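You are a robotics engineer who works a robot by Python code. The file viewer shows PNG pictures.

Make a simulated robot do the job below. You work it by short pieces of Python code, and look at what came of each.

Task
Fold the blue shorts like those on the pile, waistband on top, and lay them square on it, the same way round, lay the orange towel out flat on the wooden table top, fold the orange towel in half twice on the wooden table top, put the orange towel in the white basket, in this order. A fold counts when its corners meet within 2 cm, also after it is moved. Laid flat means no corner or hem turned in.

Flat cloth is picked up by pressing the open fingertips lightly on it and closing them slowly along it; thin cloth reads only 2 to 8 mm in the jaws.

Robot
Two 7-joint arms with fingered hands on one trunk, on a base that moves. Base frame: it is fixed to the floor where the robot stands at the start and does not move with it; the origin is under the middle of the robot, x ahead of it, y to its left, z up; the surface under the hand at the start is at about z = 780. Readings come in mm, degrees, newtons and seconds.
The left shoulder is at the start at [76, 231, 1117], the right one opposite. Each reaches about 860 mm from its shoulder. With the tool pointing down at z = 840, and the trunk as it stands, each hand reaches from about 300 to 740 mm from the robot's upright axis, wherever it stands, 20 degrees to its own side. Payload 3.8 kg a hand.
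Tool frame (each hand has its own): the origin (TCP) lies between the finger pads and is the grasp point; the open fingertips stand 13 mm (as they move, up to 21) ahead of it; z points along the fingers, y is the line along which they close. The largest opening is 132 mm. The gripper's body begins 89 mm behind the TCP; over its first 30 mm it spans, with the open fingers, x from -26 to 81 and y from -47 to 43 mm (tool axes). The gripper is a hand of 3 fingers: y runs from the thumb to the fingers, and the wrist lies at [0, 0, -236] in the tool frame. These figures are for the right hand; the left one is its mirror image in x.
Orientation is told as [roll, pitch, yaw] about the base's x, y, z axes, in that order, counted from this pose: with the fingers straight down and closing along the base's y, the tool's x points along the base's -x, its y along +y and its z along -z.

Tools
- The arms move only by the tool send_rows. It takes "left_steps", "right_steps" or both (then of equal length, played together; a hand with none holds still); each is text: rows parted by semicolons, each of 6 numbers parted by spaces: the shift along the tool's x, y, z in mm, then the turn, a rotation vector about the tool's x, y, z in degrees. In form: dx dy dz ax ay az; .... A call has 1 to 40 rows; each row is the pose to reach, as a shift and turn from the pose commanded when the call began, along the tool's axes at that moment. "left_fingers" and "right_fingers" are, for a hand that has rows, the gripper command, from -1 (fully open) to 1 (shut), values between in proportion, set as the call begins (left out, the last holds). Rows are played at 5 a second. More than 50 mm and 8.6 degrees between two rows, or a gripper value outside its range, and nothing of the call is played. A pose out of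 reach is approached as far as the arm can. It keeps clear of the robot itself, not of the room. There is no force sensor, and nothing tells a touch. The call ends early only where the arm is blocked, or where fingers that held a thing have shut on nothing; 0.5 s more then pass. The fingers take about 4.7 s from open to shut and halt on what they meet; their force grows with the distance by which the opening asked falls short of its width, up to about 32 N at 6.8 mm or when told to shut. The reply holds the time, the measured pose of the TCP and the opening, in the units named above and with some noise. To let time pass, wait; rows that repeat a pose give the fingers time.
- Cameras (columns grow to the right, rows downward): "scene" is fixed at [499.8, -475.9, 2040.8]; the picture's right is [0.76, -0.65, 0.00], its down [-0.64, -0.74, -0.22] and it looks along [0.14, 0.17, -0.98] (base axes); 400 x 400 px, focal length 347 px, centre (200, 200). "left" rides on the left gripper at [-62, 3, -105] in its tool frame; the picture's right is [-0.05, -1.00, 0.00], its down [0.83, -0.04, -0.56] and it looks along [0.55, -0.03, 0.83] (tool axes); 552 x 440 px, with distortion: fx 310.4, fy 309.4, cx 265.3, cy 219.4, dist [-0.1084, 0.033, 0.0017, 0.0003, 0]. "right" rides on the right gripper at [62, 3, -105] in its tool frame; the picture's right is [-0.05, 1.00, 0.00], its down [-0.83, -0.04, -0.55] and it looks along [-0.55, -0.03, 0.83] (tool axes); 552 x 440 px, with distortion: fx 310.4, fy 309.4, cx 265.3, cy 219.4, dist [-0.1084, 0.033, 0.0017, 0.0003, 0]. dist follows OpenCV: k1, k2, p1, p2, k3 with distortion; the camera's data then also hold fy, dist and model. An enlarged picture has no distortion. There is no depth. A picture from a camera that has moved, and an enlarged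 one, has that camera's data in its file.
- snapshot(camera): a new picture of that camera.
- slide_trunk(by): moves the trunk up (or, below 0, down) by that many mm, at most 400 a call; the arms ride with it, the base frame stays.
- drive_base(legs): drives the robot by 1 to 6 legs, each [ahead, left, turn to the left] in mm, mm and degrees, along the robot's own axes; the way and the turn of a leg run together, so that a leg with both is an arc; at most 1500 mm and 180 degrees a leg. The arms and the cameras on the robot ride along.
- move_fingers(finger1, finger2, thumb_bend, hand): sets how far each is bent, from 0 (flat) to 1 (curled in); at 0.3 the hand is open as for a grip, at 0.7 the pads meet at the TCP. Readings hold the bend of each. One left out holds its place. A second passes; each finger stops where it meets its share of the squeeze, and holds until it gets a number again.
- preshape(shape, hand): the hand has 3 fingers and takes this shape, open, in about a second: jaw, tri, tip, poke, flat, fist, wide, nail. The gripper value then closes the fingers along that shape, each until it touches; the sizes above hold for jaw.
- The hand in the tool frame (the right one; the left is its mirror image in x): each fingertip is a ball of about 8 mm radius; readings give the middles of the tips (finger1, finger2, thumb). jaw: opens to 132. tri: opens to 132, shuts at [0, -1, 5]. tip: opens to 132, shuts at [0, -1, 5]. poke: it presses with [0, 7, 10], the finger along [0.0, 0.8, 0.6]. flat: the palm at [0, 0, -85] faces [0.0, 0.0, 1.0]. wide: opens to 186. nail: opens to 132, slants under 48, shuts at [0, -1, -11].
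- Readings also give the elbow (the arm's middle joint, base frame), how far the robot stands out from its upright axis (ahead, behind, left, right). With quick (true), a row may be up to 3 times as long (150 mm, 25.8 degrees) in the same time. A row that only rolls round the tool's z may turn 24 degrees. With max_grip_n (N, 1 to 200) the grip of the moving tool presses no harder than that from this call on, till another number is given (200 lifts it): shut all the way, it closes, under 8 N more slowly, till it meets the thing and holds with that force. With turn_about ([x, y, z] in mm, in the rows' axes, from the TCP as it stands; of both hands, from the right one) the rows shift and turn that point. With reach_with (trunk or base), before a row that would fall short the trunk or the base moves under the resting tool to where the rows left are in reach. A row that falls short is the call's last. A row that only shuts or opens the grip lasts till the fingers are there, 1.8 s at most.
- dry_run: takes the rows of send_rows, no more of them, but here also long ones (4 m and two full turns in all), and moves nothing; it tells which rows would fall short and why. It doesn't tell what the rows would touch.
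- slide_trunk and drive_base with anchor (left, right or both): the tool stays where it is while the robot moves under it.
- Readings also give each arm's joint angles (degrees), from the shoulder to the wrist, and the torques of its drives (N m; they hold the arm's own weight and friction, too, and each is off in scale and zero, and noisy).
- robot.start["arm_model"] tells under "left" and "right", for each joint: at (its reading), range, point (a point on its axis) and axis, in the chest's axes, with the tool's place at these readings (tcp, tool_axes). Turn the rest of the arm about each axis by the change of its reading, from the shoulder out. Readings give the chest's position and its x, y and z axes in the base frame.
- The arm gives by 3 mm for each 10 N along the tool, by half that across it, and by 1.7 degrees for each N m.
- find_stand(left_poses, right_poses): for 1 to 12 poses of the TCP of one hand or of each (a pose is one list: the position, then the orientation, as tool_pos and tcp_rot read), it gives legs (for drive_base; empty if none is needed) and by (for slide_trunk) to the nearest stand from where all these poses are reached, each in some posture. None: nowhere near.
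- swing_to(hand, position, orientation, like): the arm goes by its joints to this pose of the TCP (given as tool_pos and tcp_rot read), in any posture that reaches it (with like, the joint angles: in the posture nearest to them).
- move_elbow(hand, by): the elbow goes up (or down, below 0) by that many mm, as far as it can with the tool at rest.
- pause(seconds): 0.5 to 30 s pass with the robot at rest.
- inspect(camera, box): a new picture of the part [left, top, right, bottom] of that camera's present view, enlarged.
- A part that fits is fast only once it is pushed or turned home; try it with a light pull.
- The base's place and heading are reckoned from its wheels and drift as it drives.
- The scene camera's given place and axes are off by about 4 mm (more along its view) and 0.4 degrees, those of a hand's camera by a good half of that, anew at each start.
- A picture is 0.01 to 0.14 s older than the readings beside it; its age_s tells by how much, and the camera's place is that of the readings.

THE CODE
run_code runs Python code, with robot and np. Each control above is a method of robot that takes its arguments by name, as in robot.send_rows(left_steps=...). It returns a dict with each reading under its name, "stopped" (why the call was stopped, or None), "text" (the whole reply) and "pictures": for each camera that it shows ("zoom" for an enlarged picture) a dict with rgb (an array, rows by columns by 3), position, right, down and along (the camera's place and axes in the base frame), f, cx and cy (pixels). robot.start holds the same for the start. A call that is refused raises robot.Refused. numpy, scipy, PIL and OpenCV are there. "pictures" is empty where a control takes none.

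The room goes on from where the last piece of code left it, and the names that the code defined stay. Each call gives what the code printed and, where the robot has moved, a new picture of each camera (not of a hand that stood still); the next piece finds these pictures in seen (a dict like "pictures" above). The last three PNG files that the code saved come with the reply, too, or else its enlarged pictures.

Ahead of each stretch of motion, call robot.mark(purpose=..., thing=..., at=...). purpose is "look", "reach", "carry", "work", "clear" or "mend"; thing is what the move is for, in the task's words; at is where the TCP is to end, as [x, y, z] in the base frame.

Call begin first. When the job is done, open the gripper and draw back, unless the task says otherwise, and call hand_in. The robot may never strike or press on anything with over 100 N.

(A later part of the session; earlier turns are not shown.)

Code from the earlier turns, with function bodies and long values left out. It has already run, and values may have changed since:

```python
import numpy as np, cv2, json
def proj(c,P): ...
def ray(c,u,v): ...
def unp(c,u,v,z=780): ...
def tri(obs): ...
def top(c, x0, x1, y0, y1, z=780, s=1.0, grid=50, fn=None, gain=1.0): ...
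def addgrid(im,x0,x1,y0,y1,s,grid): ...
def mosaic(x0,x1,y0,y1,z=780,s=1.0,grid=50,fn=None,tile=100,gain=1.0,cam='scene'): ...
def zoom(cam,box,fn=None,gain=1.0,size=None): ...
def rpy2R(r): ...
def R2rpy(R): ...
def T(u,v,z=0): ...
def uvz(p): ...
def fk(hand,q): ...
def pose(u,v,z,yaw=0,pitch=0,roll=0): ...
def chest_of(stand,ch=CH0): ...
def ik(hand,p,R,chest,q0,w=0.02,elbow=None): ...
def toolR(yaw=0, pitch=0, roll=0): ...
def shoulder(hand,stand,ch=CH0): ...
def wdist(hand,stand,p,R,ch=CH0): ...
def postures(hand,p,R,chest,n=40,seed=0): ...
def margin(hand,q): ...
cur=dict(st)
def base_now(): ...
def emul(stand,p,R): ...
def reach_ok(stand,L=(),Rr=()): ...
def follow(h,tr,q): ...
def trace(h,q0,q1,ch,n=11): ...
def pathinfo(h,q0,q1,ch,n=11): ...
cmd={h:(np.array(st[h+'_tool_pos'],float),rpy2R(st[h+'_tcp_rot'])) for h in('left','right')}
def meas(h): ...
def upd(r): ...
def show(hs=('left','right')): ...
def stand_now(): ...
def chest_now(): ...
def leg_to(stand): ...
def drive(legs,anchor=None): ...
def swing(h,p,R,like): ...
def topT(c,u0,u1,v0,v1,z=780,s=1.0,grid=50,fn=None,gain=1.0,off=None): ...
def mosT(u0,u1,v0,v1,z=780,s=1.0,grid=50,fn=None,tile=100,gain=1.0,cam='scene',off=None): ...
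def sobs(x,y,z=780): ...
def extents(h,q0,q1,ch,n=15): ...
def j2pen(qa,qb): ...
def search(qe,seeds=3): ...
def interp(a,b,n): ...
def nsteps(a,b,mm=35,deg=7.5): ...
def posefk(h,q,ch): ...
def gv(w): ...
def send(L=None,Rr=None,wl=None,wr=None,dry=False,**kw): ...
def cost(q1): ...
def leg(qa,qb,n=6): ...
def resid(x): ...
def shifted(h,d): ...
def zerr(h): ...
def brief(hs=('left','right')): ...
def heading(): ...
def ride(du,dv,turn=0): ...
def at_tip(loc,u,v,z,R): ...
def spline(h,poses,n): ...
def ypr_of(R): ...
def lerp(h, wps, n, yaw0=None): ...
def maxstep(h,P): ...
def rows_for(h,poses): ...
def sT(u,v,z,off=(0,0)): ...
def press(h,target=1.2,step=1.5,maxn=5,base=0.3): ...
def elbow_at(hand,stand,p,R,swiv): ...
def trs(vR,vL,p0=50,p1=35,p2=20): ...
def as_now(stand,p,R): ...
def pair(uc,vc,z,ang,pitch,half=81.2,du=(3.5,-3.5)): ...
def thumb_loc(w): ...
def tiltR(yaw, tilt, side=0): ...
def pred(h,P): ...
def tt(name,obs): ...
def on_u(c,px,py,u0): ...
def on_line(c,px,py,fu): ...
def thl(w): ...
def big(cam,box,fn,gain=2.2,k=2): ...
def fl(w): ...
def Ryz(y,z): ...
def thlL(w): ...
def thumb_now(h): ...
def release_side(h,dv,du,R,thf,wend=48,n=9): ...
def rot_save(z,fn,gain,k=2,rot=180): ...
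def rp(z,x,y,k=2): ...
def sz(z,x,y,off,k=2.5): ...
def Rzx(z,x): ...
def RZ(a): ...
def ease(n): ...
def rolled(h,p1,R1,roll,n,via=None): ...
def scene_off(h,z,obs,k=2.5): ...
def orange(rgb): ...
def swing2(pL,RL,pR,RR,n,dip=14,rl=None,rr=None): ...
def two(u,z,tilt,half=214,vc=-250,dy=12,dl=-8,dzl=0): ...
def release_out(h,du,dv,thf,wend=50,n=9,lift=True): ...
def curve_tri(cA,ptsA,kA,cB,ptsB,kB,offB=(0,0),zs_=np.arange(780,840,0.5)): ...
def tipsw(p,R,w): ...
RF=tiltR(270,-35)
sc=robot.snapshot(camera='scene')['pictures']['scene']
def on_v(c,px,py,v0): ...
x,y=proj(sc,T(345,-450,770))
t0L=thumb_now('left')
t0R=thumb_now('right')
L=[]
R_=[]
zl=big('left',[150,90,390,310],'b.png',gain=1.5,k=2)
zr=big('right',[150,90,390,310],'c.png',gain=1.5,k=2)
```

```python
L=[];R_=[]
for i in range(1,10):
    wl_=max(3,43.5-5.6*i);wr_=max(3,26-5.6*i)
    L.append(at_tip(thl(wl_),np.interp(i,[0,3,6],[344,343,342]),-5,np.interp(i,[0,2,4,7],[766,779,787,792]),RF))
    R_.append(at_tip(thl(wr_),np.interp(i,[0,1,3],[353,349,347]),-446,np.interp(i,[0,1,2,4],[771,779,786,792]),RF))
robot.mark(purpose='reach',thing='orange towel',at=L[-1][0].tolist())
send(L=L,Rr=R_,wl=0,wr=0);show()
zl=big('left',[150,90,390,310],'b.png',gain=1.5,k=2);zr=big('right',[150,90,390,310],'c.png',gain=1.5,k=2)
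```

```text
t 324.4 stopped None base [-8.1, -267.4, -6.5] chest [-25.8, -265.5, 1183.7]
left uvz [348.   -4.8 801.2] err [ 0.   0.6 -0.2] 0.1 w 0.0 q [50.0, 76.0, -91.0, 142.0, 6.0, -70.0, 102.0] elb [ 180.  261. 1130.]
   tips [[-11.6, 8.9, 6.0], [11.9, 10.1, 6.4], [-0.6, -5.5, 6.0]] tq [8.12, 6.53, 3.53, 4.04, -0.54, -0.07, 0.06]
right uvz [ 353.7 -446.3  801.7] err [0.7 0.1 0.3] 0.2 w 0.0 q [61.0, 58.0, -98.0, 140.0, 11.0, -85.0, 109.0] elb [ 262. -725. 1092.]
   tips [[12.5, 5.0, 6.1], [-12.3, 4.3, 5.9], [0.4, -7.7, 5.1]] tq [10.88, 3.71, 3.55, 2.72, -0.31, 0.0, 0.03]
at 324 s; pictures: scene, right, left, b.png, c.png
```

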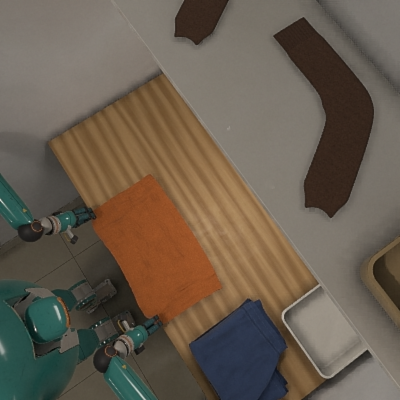

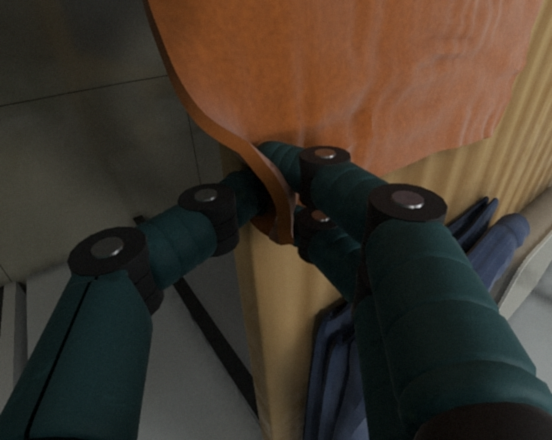

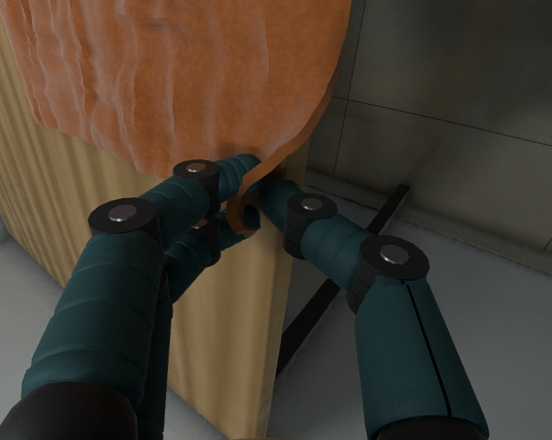

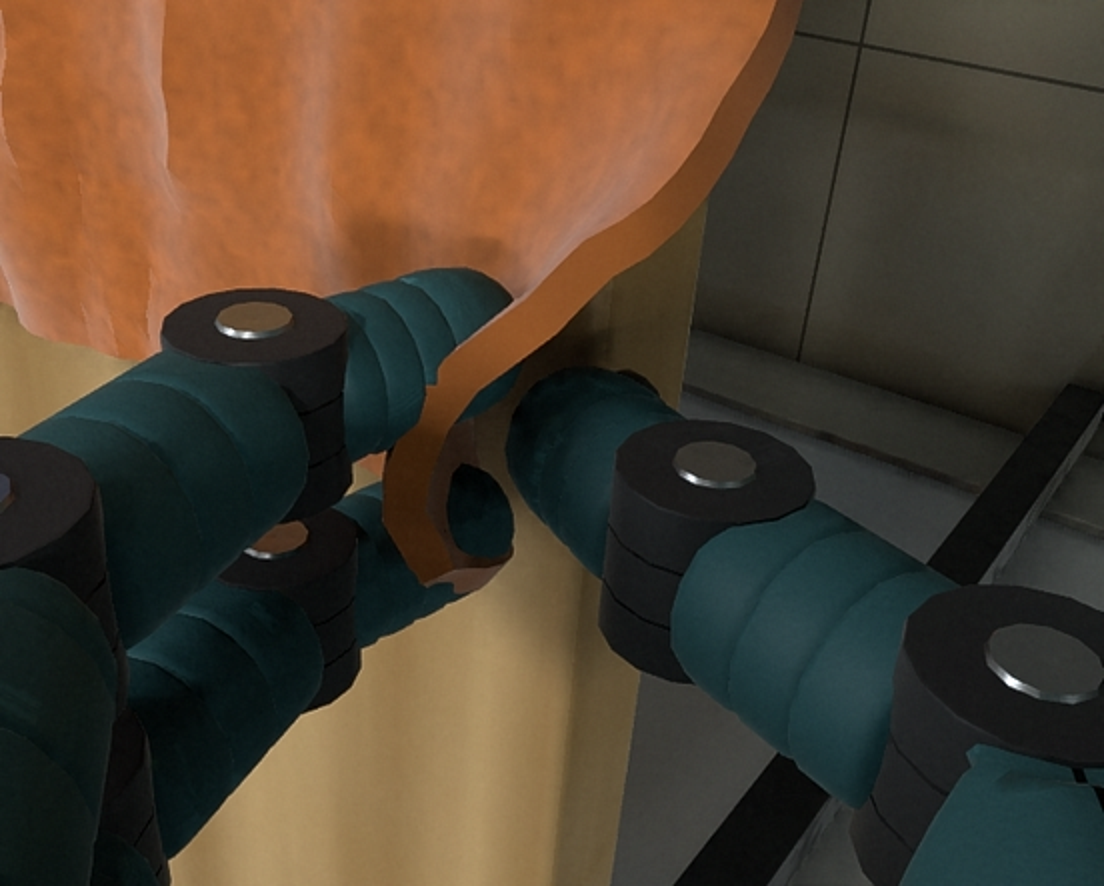

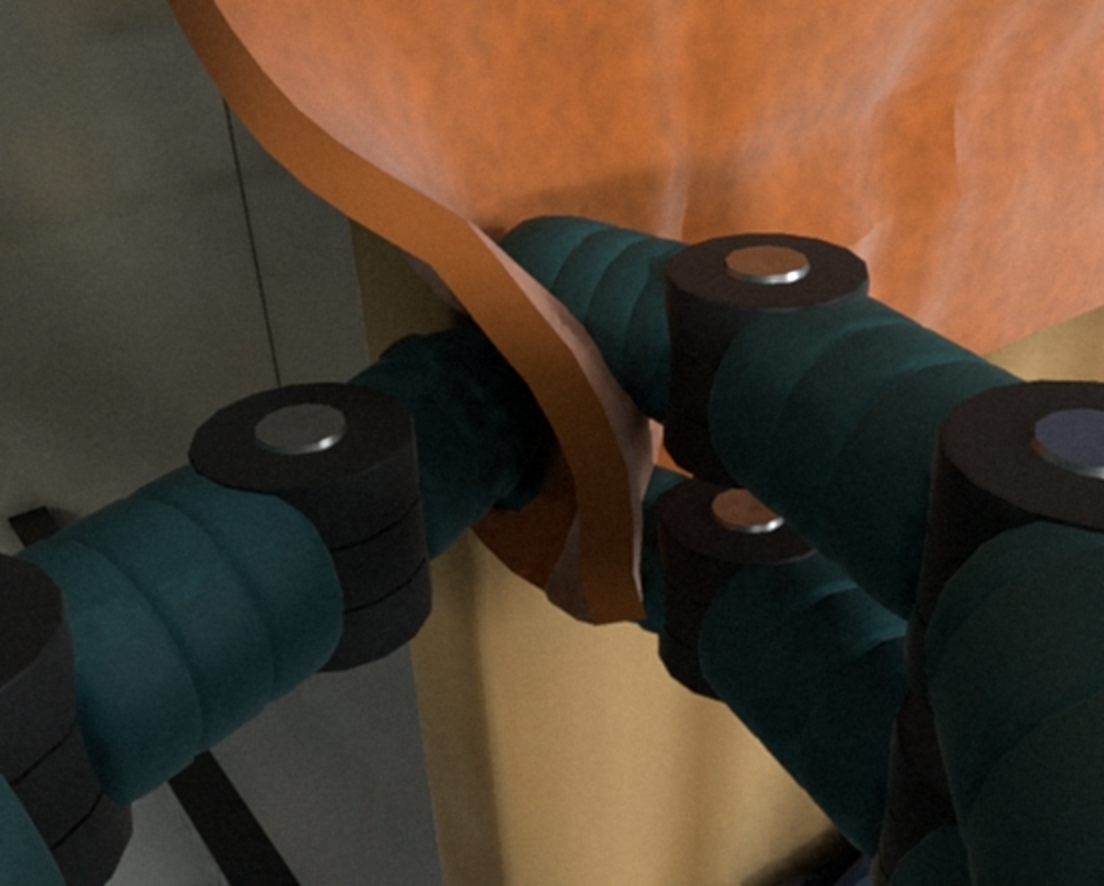

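```python
L=spline('left',[(T(368,-5,838),tiltR(270,-21)),(T(402,-4,875),tiltR(270,-6))],[4,4])
R_=spline('right',[(T(372,-446,838),tiltR(270,-21)),(T(402,-448,875),tiltR(270,-6))],[4,4])
robot.mark(purpose='work',thing='orange towel',at=T(600,-5,800).tolist())
send(L=L,Rr=R_);show()
raw=mosT(280,680,-560,100,z=782,s=1.6,fn='a.png')
```

```text
t 326.6 stopped None base [-8.1, -267.4, -6.5] chest [-24.9, -265.4, 1183.1]
left uvz [402.6  -3.9 874.9] err [ 0.6  0.1 -0.1] 0.1 w 0.0 q [80.0, 77.0, -87.0, 124.0, 78.0, -67.0, 67.0] elb [ 234.  234. 1219.]
   tips [[-12.0, 6.1, 5.2], [12.9, 6.9, 6.1], [-0.1, -3.4, 4.6]] tq [10.99, 4.65, 5.88, 1.54, -0.18, 0.12, 0.06]
right uvz [ 402.3 -447.7  875.1] err [0.3 0.3 0.1] 0.2 w 0.0 q [83.0, 64.0, -87.0, 124.0, 75.0, -72.0, 80.0] elb [ 290. -719. 1203.]
   tips [[12.5, 5.0, 6.1], [-11.3, 4.7, 5.5], [-0.3, -5.5, 4.1]] tq [15.1, 4.0, 5.34, 0.61, -0.05, 0.07, 0.06]
at 327 s; pictures: scene, right, left, a.png
```

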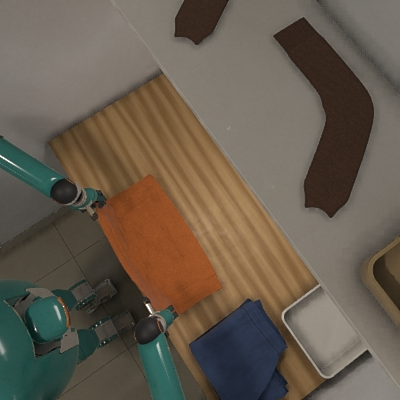

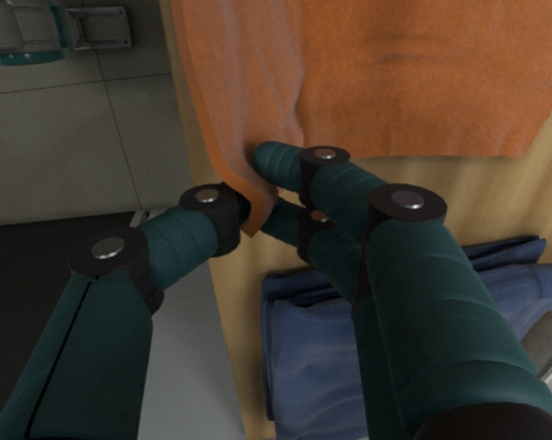

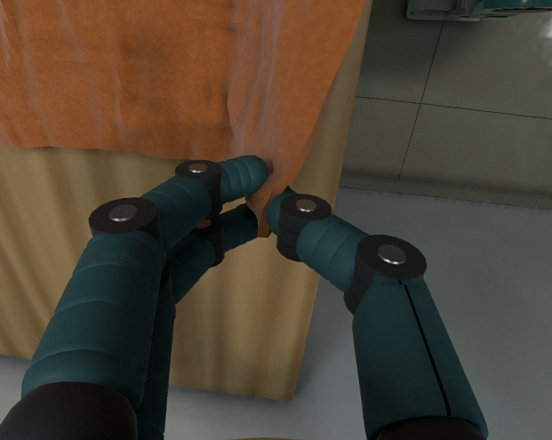

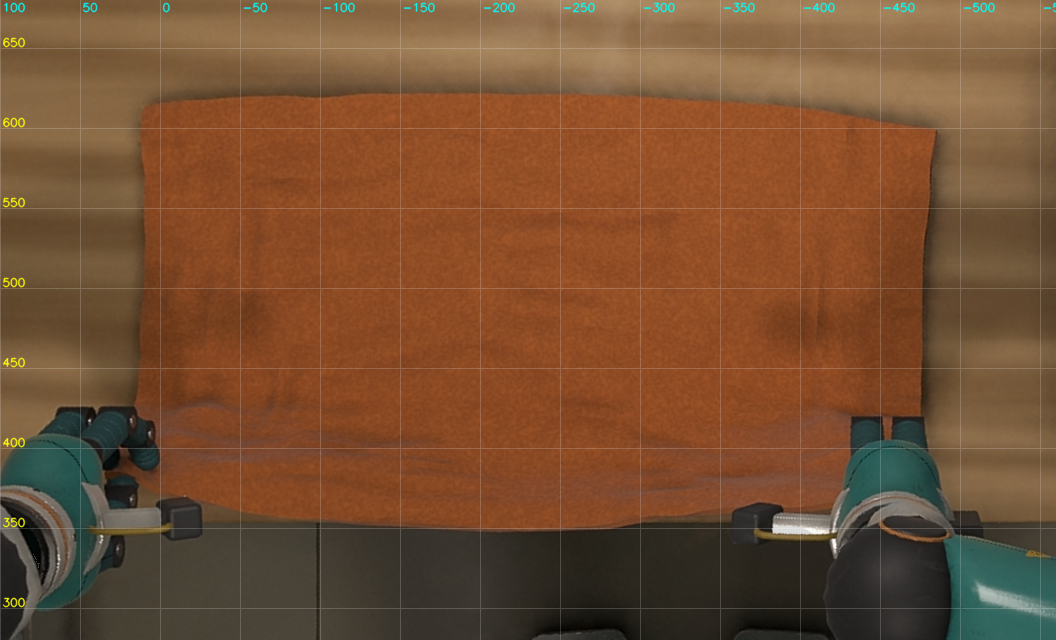

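```python
L=spline('left',[(T(450,1,905),tiltR(270,4))],[5])
R_=spline('right',[(T(448,-454,905),tiltR(270,4))],[5])
send(L=L,Rr=R_);show()
raw=mosT(280,680,-560,100,z=782,s=1.6,fn='a.png')
```

```text
t 328.2 stopped None base [-8.1, -267.4, -6.5] chest [-24.9, -265.6, 1183.2]
left uvz [450.6   1.  904.6] err [ 0.6  0.  -0.4] 0.5 w 0.0 q [84.0, 70.0, -85.0, 105.0, 95.0, -77.0, 51.0] elb [ 267.  207. 1222.]
   tips [[-12.0, 6.1, 5.2], [12.9, 6.9, 6.1], [-0.1, -3.4, 4.6]] tq [14.07, 4.28, 6.13, 1.3, -0.14, -0.11, 0.1]
right uvz [ 448.4 -453.7  904.7] err [ 0.4  0.3 -0.3] 0.1 w 0.0 q [86.0, 60.0, -84.0, 105.0, 94.0, -78.0, 62.0] elb [ 307. -697. 1212.]
   tips [[12.5, 5.0, 6.1], [-11.3, 4.7, 5.5], [-0.3, -5.5, 4.1]] tq [17.22, 3.54, 5.53, 0.09, 0.11, -0.01, 0.05]
at 329 s; pictures: scene, right, left, a.png
```

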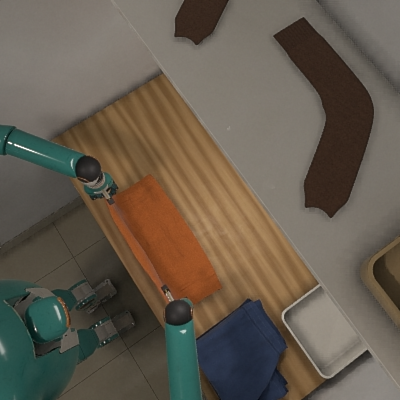

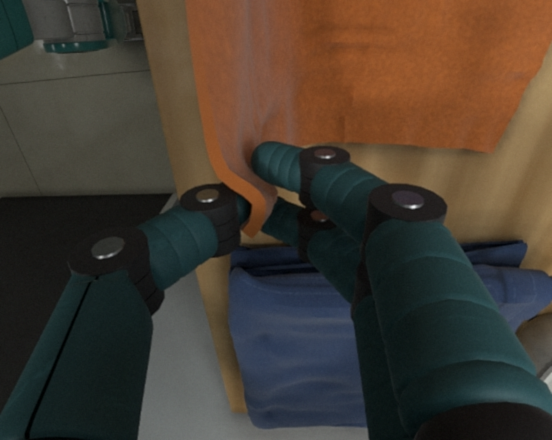

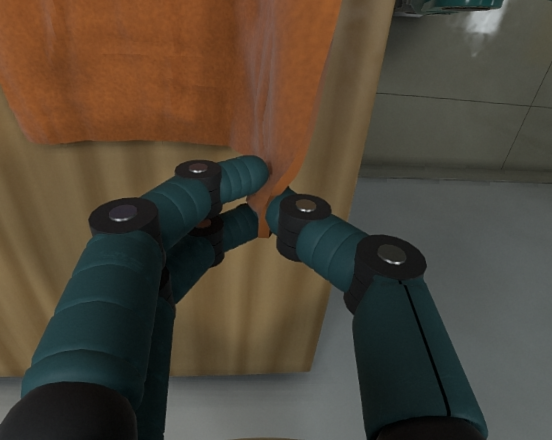

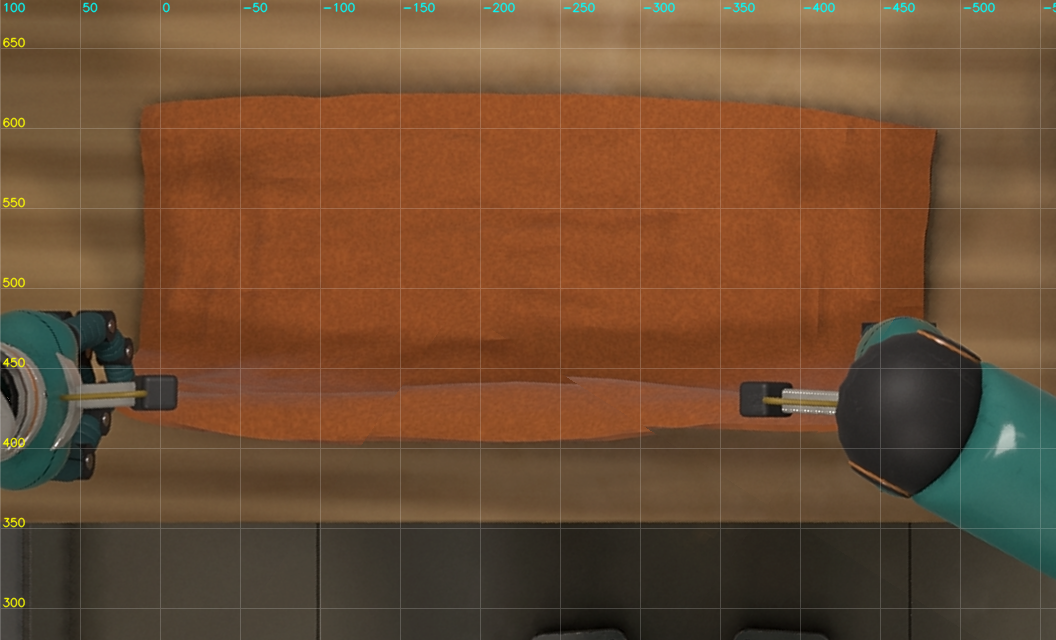

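```python
L=spline('left',[(T(505,1,897),tiltR(270,11)),(T(548,0,868),tiltR(270,14))],[4,4])
R_=spline('right',[(T(499,-454,897),tiltR(270,11)),(T(538,-455,868),tiltR(270,14))],[4,4])
pred('left',L);pred('right',R_)
send(L=L,Rr=R_);show()
raw=mosT(380,700,-560,100,z=782,s=1.6,fn='a.png')
```

```text
left [465.   1. 904.] [ 85.  68. -84. 100.  97. -78.  48.] 0.0 elb [ 277.  198. 1218.]
left [479.   1. 903.] [ 85.  65. -84.  94.  99. -80.  45.] 0.0 elb [ 288.  186. 1213.]
left [492.   1. 900.] [ 85.  62. -84.  88. 101. -82.  41.] 0.0 elb [ 299.  175. 1208.]
left [505.   1. 897.] [ 85.  59. -84.  82. 102. -84.  38.] 0.0 elb [ 309.  162. 1202.]
left [517.   1. 893.] [ 85.  57. -84.  77. 102. -85.  36.] 0.0 elb [ 316.  151. 1197.]
left [528.   1. 886.] [ 85.  54. -85.  71. 103. -86.  33.] 0.0 elb [ 324.  139. 1190.]
left [538.   0. 877.] [ 84.  51. -85.  66. 103. -86.  30.] 0.0 elb [ 331.  125. 1182.]
left [548.   0. 868.] [ 84.  48. -85.  60. 103. -87.  27.] 0.0 elb [ 338.  111. 1173.]
left [548.   0. 868.] [ 84.  48. -85.  60. 103. -87.  27.] 0.0 elb [ 338.  111. 1173.]
right [ 462. -454.  904.] [ 87.  58. -83. 100.  96. -79.  59.] 0.0 elb [ 314. -689. 1208.]
right [ 475. -454.  903.] [ 87.  56. -83.  94.  98. -81.  55.] 0.0 elb [ 320. -678. 1204.]
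right [ 487. -454.  900.] [ 87.  54. -83.  89.  99. -83.  52.] 0.0 elb [ 327. -668. 1200.]
right [ 499. -454.  897.] [ 87.  51. -83.  83. 101. -84.  48.] 0.0 elb [ 334. -656. 1195.]
right [ 510. -454.  893.] [ 86.  49. -83.  79. 101. -85.  46.] 0.0 elb [ 338. -646. 1190.]
right [ 520. -454.  886.] [ 86.  47. -83.  74. 102. -86.  43.] 0.0 elb [ 343. -636. 1184.]
right [ 529. -455.  877.] [ 86.  44. -84.  69. 102. -86.  40.] 0.0 elb [ 348. -625. 1177.]
right [ 538. -455.  868.] [ 85.  42. -84.  64. 102. -87.  37.] 0.0 elb [ 352. -613. 1169.]
right [ 538. -455.  868.] [ 85.  42. -84.  64. 102. -87.  37.] 0.0 elb [ 352. -613. 1169.]
t 331.6 stopped None base [-8.1, -267.4, -6.5] chest [-25.7, -265.2, 1183.1]
left uvz [5.476e+02 3.000e-01 8.677e+02] err [-0.4  0.3 -0.3] 0.3 w 0.0 q [84.0, 48.0, -86.0, 60.0, 103.0, -86.0, 27.0] elb [ 337.  112. 1175.]
   tips [[-12.0, 6.1, 5.2], [12.9, 6.9, 6.1], [-0.3, -1.7, 3.9]] tq [18.34, 5.27, 4.93, 0.46, -0.06, -0.06, 0.06]
right uvz [ 538.7 -454.9  868.3] err [0.7 0.1 0.3] 0.2 w 0.0 q [85.0, 42.0, -83.0, 63.0, 101.0, -87.0, 38.0] elb [ 351. -612. 1168.]
   tips [[12.5, 5.0, 6.1], [-11.3, 4.7, 5.5], [-0.3, -5.5, 4.1]] tq [21.0, 3.91, 5.09, -0.58, 0.22, -0.08, -0.06]
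at 332 s; pictures: scene, right, left, a.png
```

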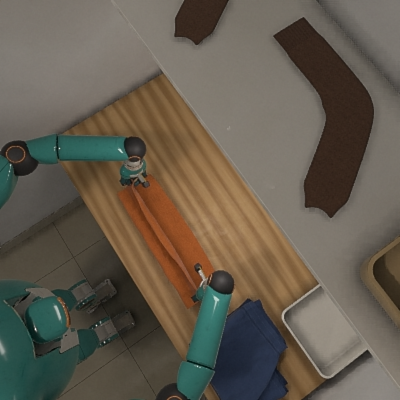

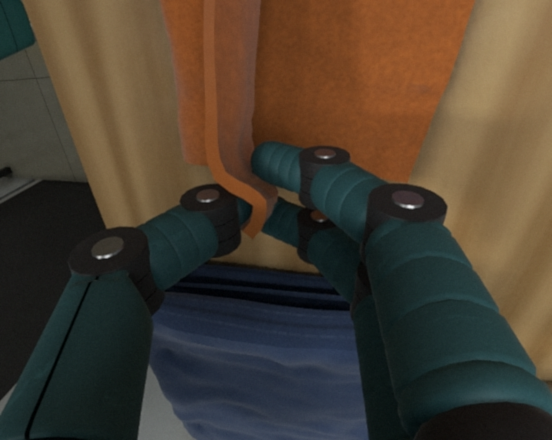

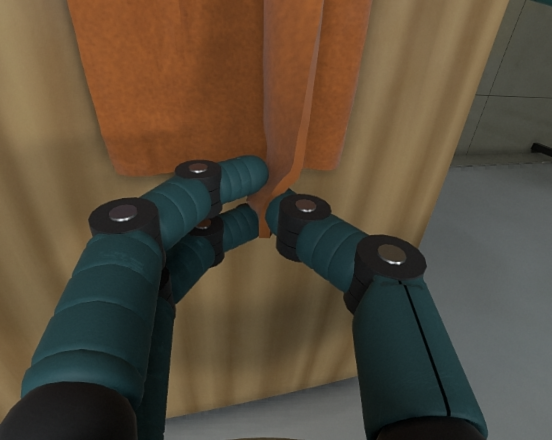

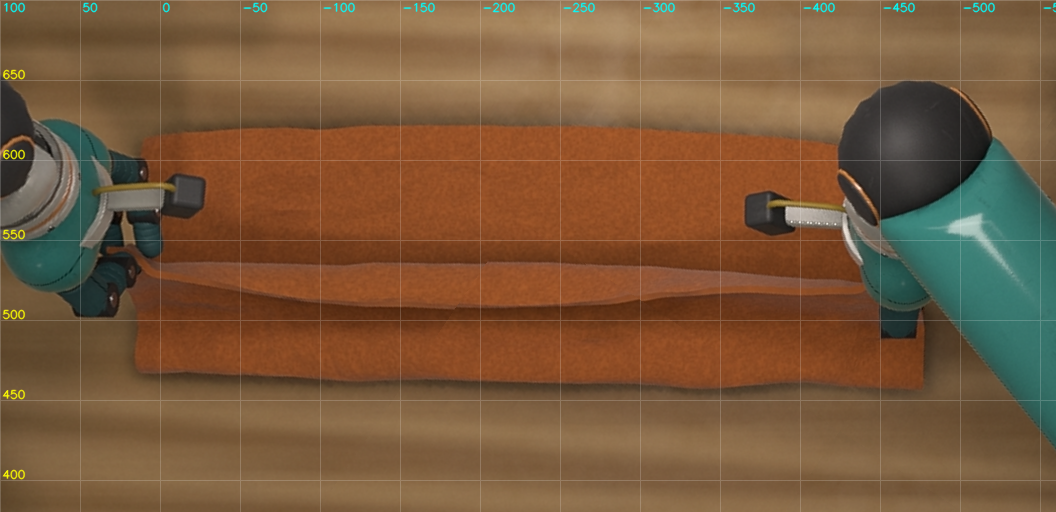

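```python
def predS(h,P,du=0,dv=0,dz=0,pre=8):
    c0,A=chest_now();tr=[((c0+T(du,dv,dz)*s,A),)+cmd[h] for s in np.linspace(0,1,pre)]+[((c0+T(du,dv,dz),A),p,R) for p,R in P]
    o=follow(h,tr,np.array(cur[h+'_joint angles'],float))[pre-1:]
    for (q,e,pts),(p,R) in list(zip(o,[cmd[h]]+P))[::max(1,len(P)//5)]+[(o[-1],P[-1])]:
        print(h,uvz(p).round(),q.round(),round(e,1),'elb',uvz(pts[3]).round())
for du in (130,165):
    print(du)
    L=spline('left',[(T(565,0,850),tiltR(270,52)),(T(597,0,806),tiltR(270,45))],[6,4]);predS('left',L,du)
    R_=spline('right',[(T(553,-455,850),tiltR(270,52)),(T(582,-455,806),tiltR(270,45))],[6,4]);predS('right',R_,du)
```

```text
130
left [548.   0. 868.] [ 81.  67. -87. 101. 100. -79.  48.] 0.0 elb [ 407.  199. 1200.]
left [550.   0. 866.] [ 81.  59. -87.  86. 109. -90.  40.] 0.0 elb [ 433.  168. 1181.]
left [557.   0. 859.] [  80.   49.  -88.   66.  115. -102.   31.] 0.0 elb [ 458.  124. 1153.]
left [565.   0. 850.] [  83.   32. -108.   35.  130. -112.   13.] 0.1 elb [ 485.   40. 1126.]
left [578.   0. 833.] [  82.   29. -108.   29.  129. -110.   10.] 0.0 elb [ 485.   26. 1115.]
left [597.   0. 806.] [  78.   21. -107.   11.  125. -111.    2.] 5.0 elb [ 479.  -14. 1081.]
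left [597.   0. 806.] [  78.   21. -107.   11.  125. -111.    2.] 5.0 elb [ 479.  -14. 1081.]
right [ 538. -455.  868.] [ 81.  58. -84. 103.  98. -80.  60.] 0.0 elb [ 438. -694. 1183.]
right [ 540. -455.  866.] [ 81.  51. -83.  88. 108. -89.  51.] 0.0 elb [ 455. -667. 1166.]
right [ 546. -455.  859.] [  79.   43.  -84.   70.  115. -100.   41.] 0.0 elb [ 471. -627. 1140.]
right [ 553. -455.  850.] [  80.   30.  -92.   43.  123. -112.   28.] 0.0 elb [ 486. -559. 1115.]
right [ 565. -455.  833.] [  80.   28.  -93.   40.  121. -109.   25.] 0.0 elb [ 486. -551. 1110.]
right [ 582. -455.  806.] [  79.   22.  -94.   28.  118. -108.   19.] 0.0 elb [ 484. -522. 1093.]
right [ 582. -455.  806.] [  79.   22.  -94.   28.  118. -108.   19.] 0.0 elb [ 484. -522. 1093.]
165
left [548.   0. 868.] [ 80.  71. -87. 109.  99. -77.  53.] 0.0 elb [ 426.  213. 1206.]
left [550.   0. 866.] [ 80.  64. -87.  95. 108. -87.  44.] 0.0 elb [ 452.  188. 1187.]
left [557.   0. 859.] [ 79.  54. -88.  78. 115. -98.  36.] 0.0 elb [ 478.  152. 1161.]
left [565.   0. 850.] [  77.   43.  -90.   55.  119. -111.   27.] 0.0 elb [ 500.   99. 1124.]
left [578.   0. 833.] [  76.   41.  -90.   53.  117. -108.   25.] 0.0 elb [ 502.   92. 1119.]
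left [597.   0. 806.] [  76.   37.  -91.   44.  114. -105.   20.] 0.0 elb [ 506.   72. 1105.]
left [597.   0. 806.] [  76.   37.  -91.   44.  114. -105.   20.] 0.0 elb [ 506.   72. 1105.]
right [ 538. -455.  868.] [ 80.  61. -84. 111.  97. -79.  65.] 0.0 elb [ 463. -708. 1186.]
right [ 540. -455.  866.] [ 80.  55. -84.  98. 107. -87.  56.] 0.0 elb [ 479. -685. 1169.]
right [ 546. -455.  859.] [ 78.  47. -84.  81. 115. -97.  47.] 0.0 elb [ 495. -652. 1144.]
right [ 553. -455.  850.] [  76.   37.  -86.   60.  120. -109.   38.] 0.0 elb [ 508. -604. 1113.]
right [ 565. -455.  833.] [  76.   36.  -86.   58.  117. -106.   36.] 0.0 elb [ 509. -599. 1109.]
right [ 582. -455.  806.] [  76.   33.  -87.   52.  114. -103.   32.] 0.0 elb [ 510. -584. 1099.]
right [ 582. -455.  806.] [  76.   33.  -87.   52.  114. -103.   32.] 0.0 elb [ 510. -584. 1099.]
at 332 s; pictures: none, as the robot has not moved
```

```python
robot.mark(purpose='work',thing='orange towel',at=T(565,0,850).tolist())
keep=dict(cmd)
r=upd(robot.drive_base(legs=[[165,0,0]],anchor='both'));print(r['stopped'],stand_now());show()
for h in cmd: cmd[h]=meas(h)
L=spline('left',[(T(562,0,855),tiltR(270,52))],[6]);R_=spline('right',[(T(551,-455,855),tiltR(270,52))],[6])
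if r['stopped'] is None:
    send(L=L,Rr=R_);show()
raw=mosT(380,700,-560,100,z=782,s=1.6,fn='a.png')
```

```text
None (np.float64(184.7925675052333), np.float64(-267.7017127229928), 0.2999999999999998)
t 336.0 stopped None base [153.3, -286.9, -6.2] chest [135.3, -284.0, 1183.6]
left uvz [544.8  -0.  867.7] err [-3.2 -0.  -0.3] 0.2 w 0.0 q [80.0, 71.0, -87.0, 110.0, 98.0, -77.0, 53.0] elb [ 423.  213. 1205.]
   tips [[-12.0, 6.1, 5.2], [12.9, 6.9, 6.1], [-0.3, -1.7, 3.9]] tq [13.24, 5.24, 5.56, 1.73, 0.08, -0.22, 0.11]
right uvz [ 536.  -455.3  867.6] err [-2.  -0.3 -0.4] 0.3 w 0.0 q [81.0, 61.0, -86.0, 111.0, 97.0, -78.0, 65.0] elb [ 462. -707. 1190.]
   tips [[12.5, 5.0, 6.1], [-11.3, 4.7, 5.5], [-0.3, -5.5, 4.1]] tq [15.47, 4.29, 5.24, -0.02, 0.24, 0.03, -0.08]
t 337.8 stopped None base [153.3, -286.9, -6.2] chest [135.4, -284.1, 1183.7]
left uvz [ 5.622e+02 -3.000e-01  8.551e+02] err [ 0.2 -0.3  0.1] 0.1 w 0.0 q [77.0, 43.0, -90.0, 56.0, 118.0, -111.0, 27.0] elb [ 497.  101. 1126.]
   tips [[-12.0, 6.1, 5.2], [12.9, 6.9, 6.1], [-0.3, -1.7, 3.9]] tq [15.96, 4.88, 4.32, 1.12, 0.19, -0.62, 0.01]
right uvz [ 551.2 -455.   855.9] err [ 0.2 -0.   0.9] 0.2 w 0.0 q [77.0, 38.0, -86.0, 61.0, 121.0, -109.0, 38.0] elb [ 507. -605. 1118.]
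   tips [[12.5, 5.0, 6.1], [-11.3, 4.7, 5.5], [-0.1, -4.0, 4.0]] tq [19.08, 4.0, 3.96, 0.14, 0.3, -0.3, 0.06]
at 338 s; pictures: scene, right, left, a.png
```

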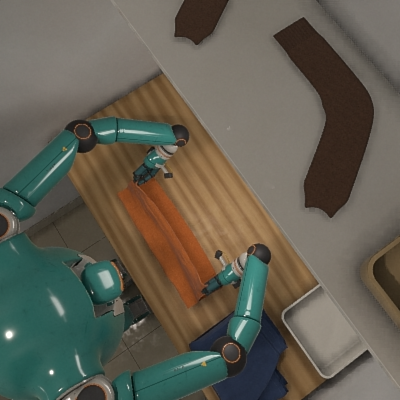

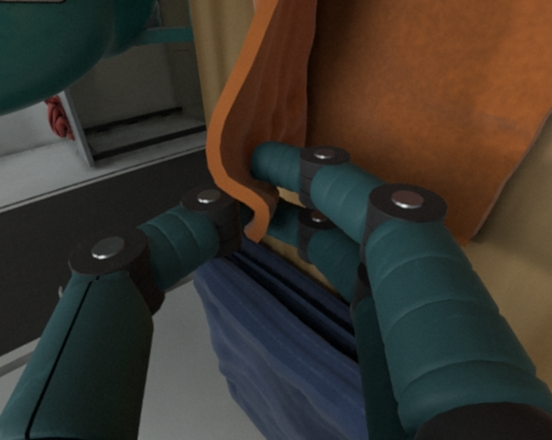

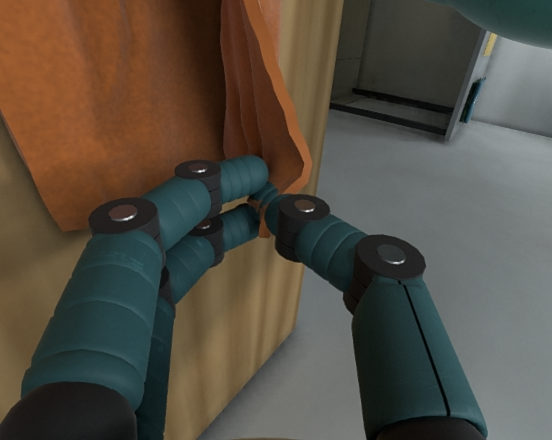

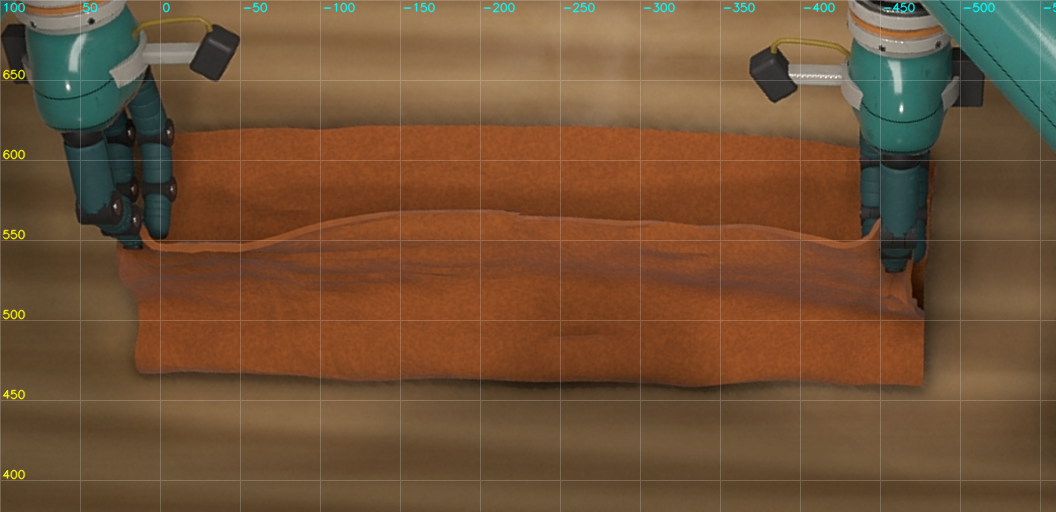

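```python
zl=big('left',[190,110,350,270],'a.png',gain=1.6,k=2);zr=big('right',[180,110,340,270],'b.png',gain=1.5,k=2)
cl=seen['left'];cr=seen['right']
print('far-left',uvz(unp(cl,63,231,783)).round(1),uvz(unp(cl,63,231,788)).round(1),'far-right',uvz(unp(cr,466,244,783)).round(1))
print('left side pts',uvz(unp(cl,88,229,783)).round(1),'far edge',uvz(unp(cl,2,115,783)).round(1),uvz(unp(cr,550,110,783)).round(1))
sc=robot.snapshot(camera='scene')['pictures']['scene']
x,y=proj(sc,T(560,-455,850));zs2=big('scene',[x-22,y-22,x+22,y+22],'c.png',gain=1.5,k=2.5)
```

```text
far-left [615.1  19.6 783. ] [616.3  16.5 788. ] far-right [ 605.9 -482.4  783. ]
left side pts [604.6  24.1 783. ] far edge [621. -33. 783.] [ 615.8 -419.9  783. ]
at 339 s; pictures: a.png, b.png, c.png
```

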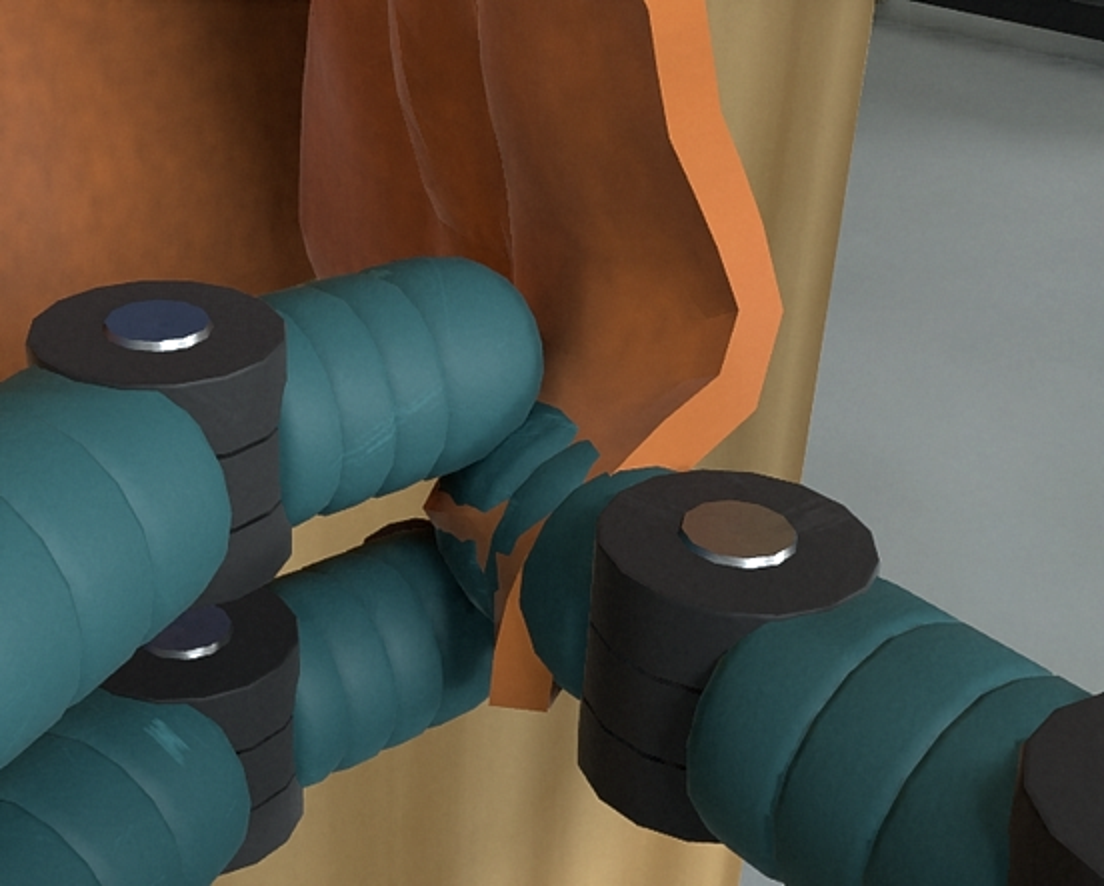

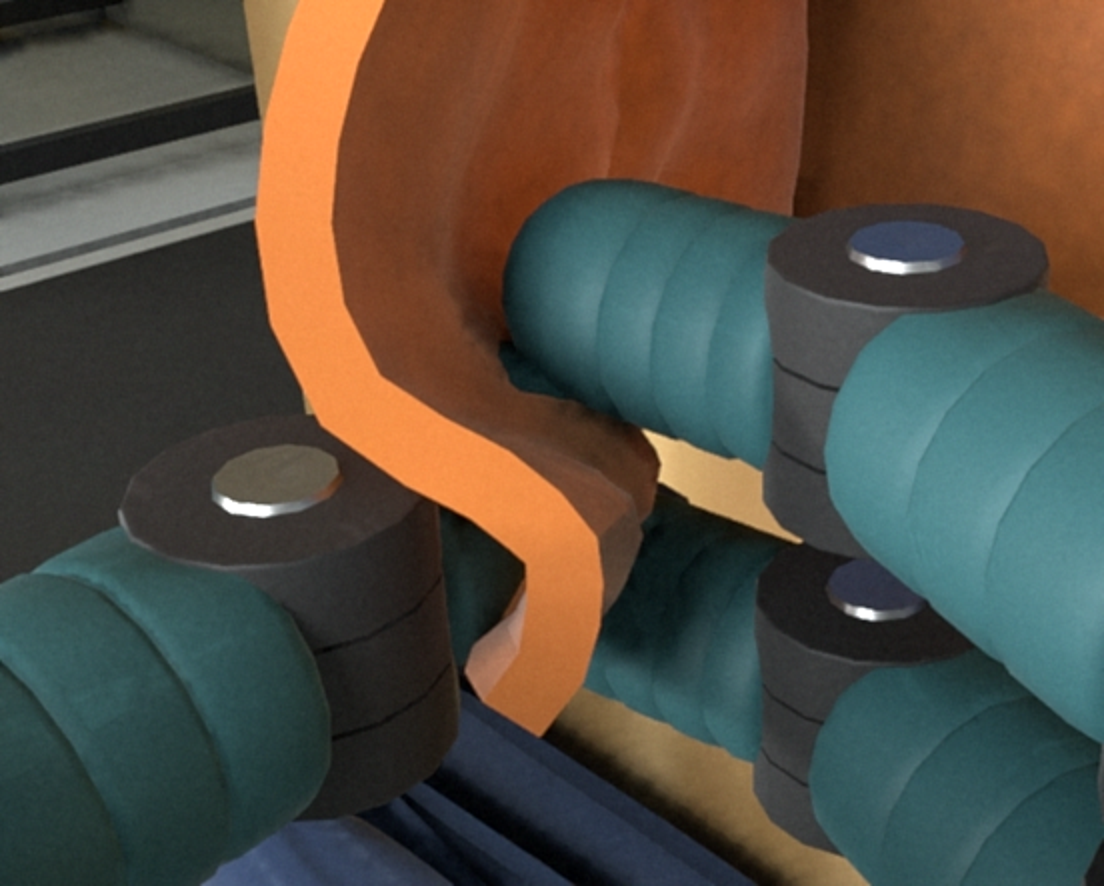

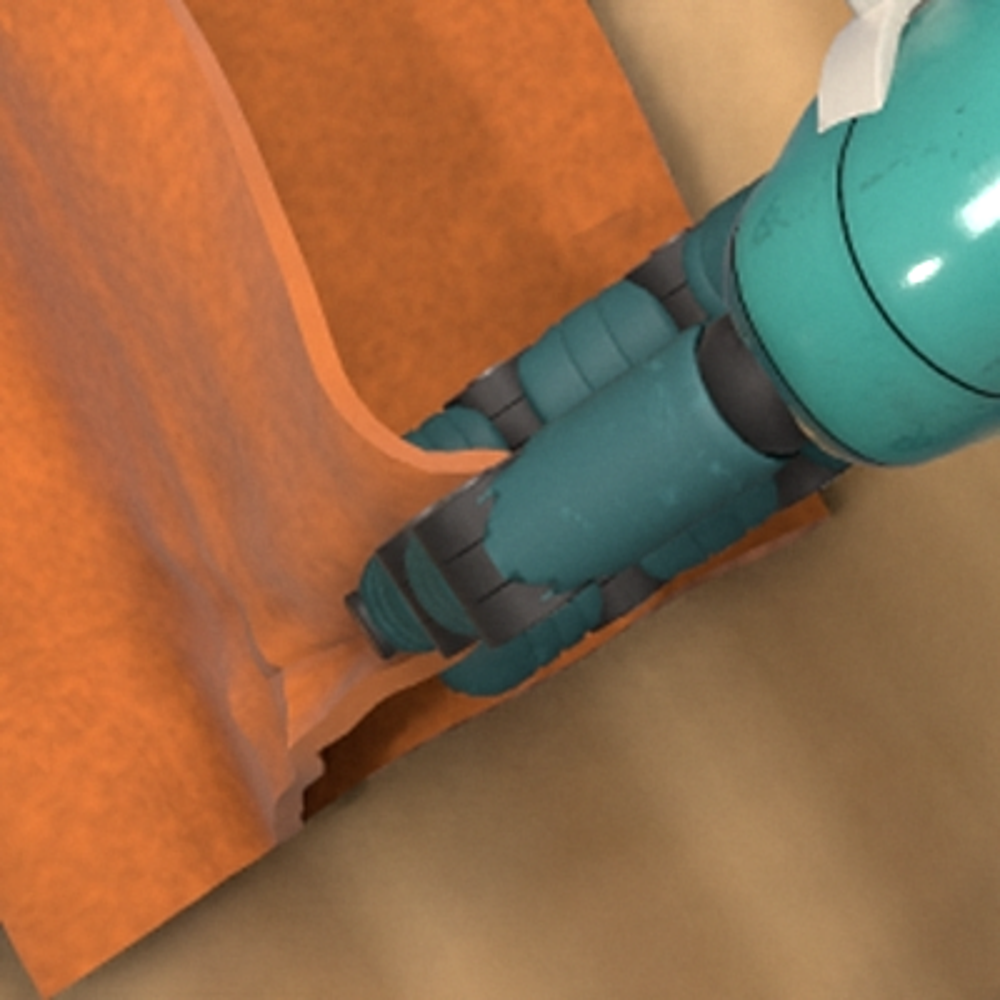

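```python
def tool_x(h,c,px,py,x0):
    p,R=meas(h);o=R.T@(c['position']-p);d=R.T@ray(c,px,py);return (o+d*(x0-o[0])/d[0]).round(1).tolist()
for x0 in (4,8,12,16): print('L',tool_x('left',zl,520/2,708/2,x0),'R',tool_x('right',zr,512/2,718/2,-x0))
print('L edge at thumb',tool_x('left',zl,640/2,468/2,-8),' R edge',tool_x('right',zr,560/2,545/2,0))
```

```text
L [4.0, 0.7, -16.3] R [-4.0, -4.0, -18.3]
L [8.0, 0.5, -11.0] R [-8.0, -4.5, -13.1]
L [12.0, 0.3, -5.8] R [-12.0, -5.0, -7.8]
L [16.0, 0.2, -0.5] R [-16.0, -5.5, -2.6]
L edge at thumb [-8.0, -6.7, -5.0]  R edge [-0.0, -0.8, -3.6]
at 339 s; pictures: none, as the robot has not moved
```

```python
L=spline('left',[(T(585,1,834),tiltR(270,46)),(T(600,3,808),tiltR(270,36))],[3,4])
R_=spline('right',[(T(574,-458,834),tiltR(270,46)),(T(590,-461,808),tiltR(270,36))],[3,4])
robot.mark(purpose='work',thing='orange towel',at=L[-1][0].tolist())
send(L=L,Rr=R_);show()
raw=mosT(380,700,-560,100,z=786,s=1.6,fn='a.png')
zl=big('left',[150,100,370,300],'b.png',gain=1.6,k=2);zr=big('right',[160,100,380,300],'c.png',gain=1.5,k=2)
```

```text
t 340.4 stopped None base [153.4, -286.9, -6.2] chest [135.8, -284.0, 1183.6]
left uvz [600.4   3.4 808.5] err [0.4 0.4 0.5] 0.2 w 0.0 q [77.0, 45.0, -90.0, 61.0, 112.0, -95.0, 27.0] elb [ 492.  112. 1130.]
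   tips [[-12.0, 6.1, 5.2], [12.9, 6.9, 6.1], [-0.3, -1.7, 3.9]] tq [15.95, 5.82, 4.61, 0.54, 0.13, -0.5, -0.03]
right uvz [ 590.1 -460.8  808.3] err [0.1 0.2 0.3] 0.1 w 0.0 q [77.0, 40.0, -88.0, 64.0, 112.0, -94.0, 37.0] elb [ 505. -616. 1123.]
   tips [[12.5, 5.0, 6.1], [-11.3, 4.7, 5.5], [-0.1, -4.0, 4.0]] tq [19.02, 4.58, 4.78, 0.01, 0.31, -0.15, 0.01]
at 340 s; pictures: scene, right, left, a.png, b.png, c.png
```

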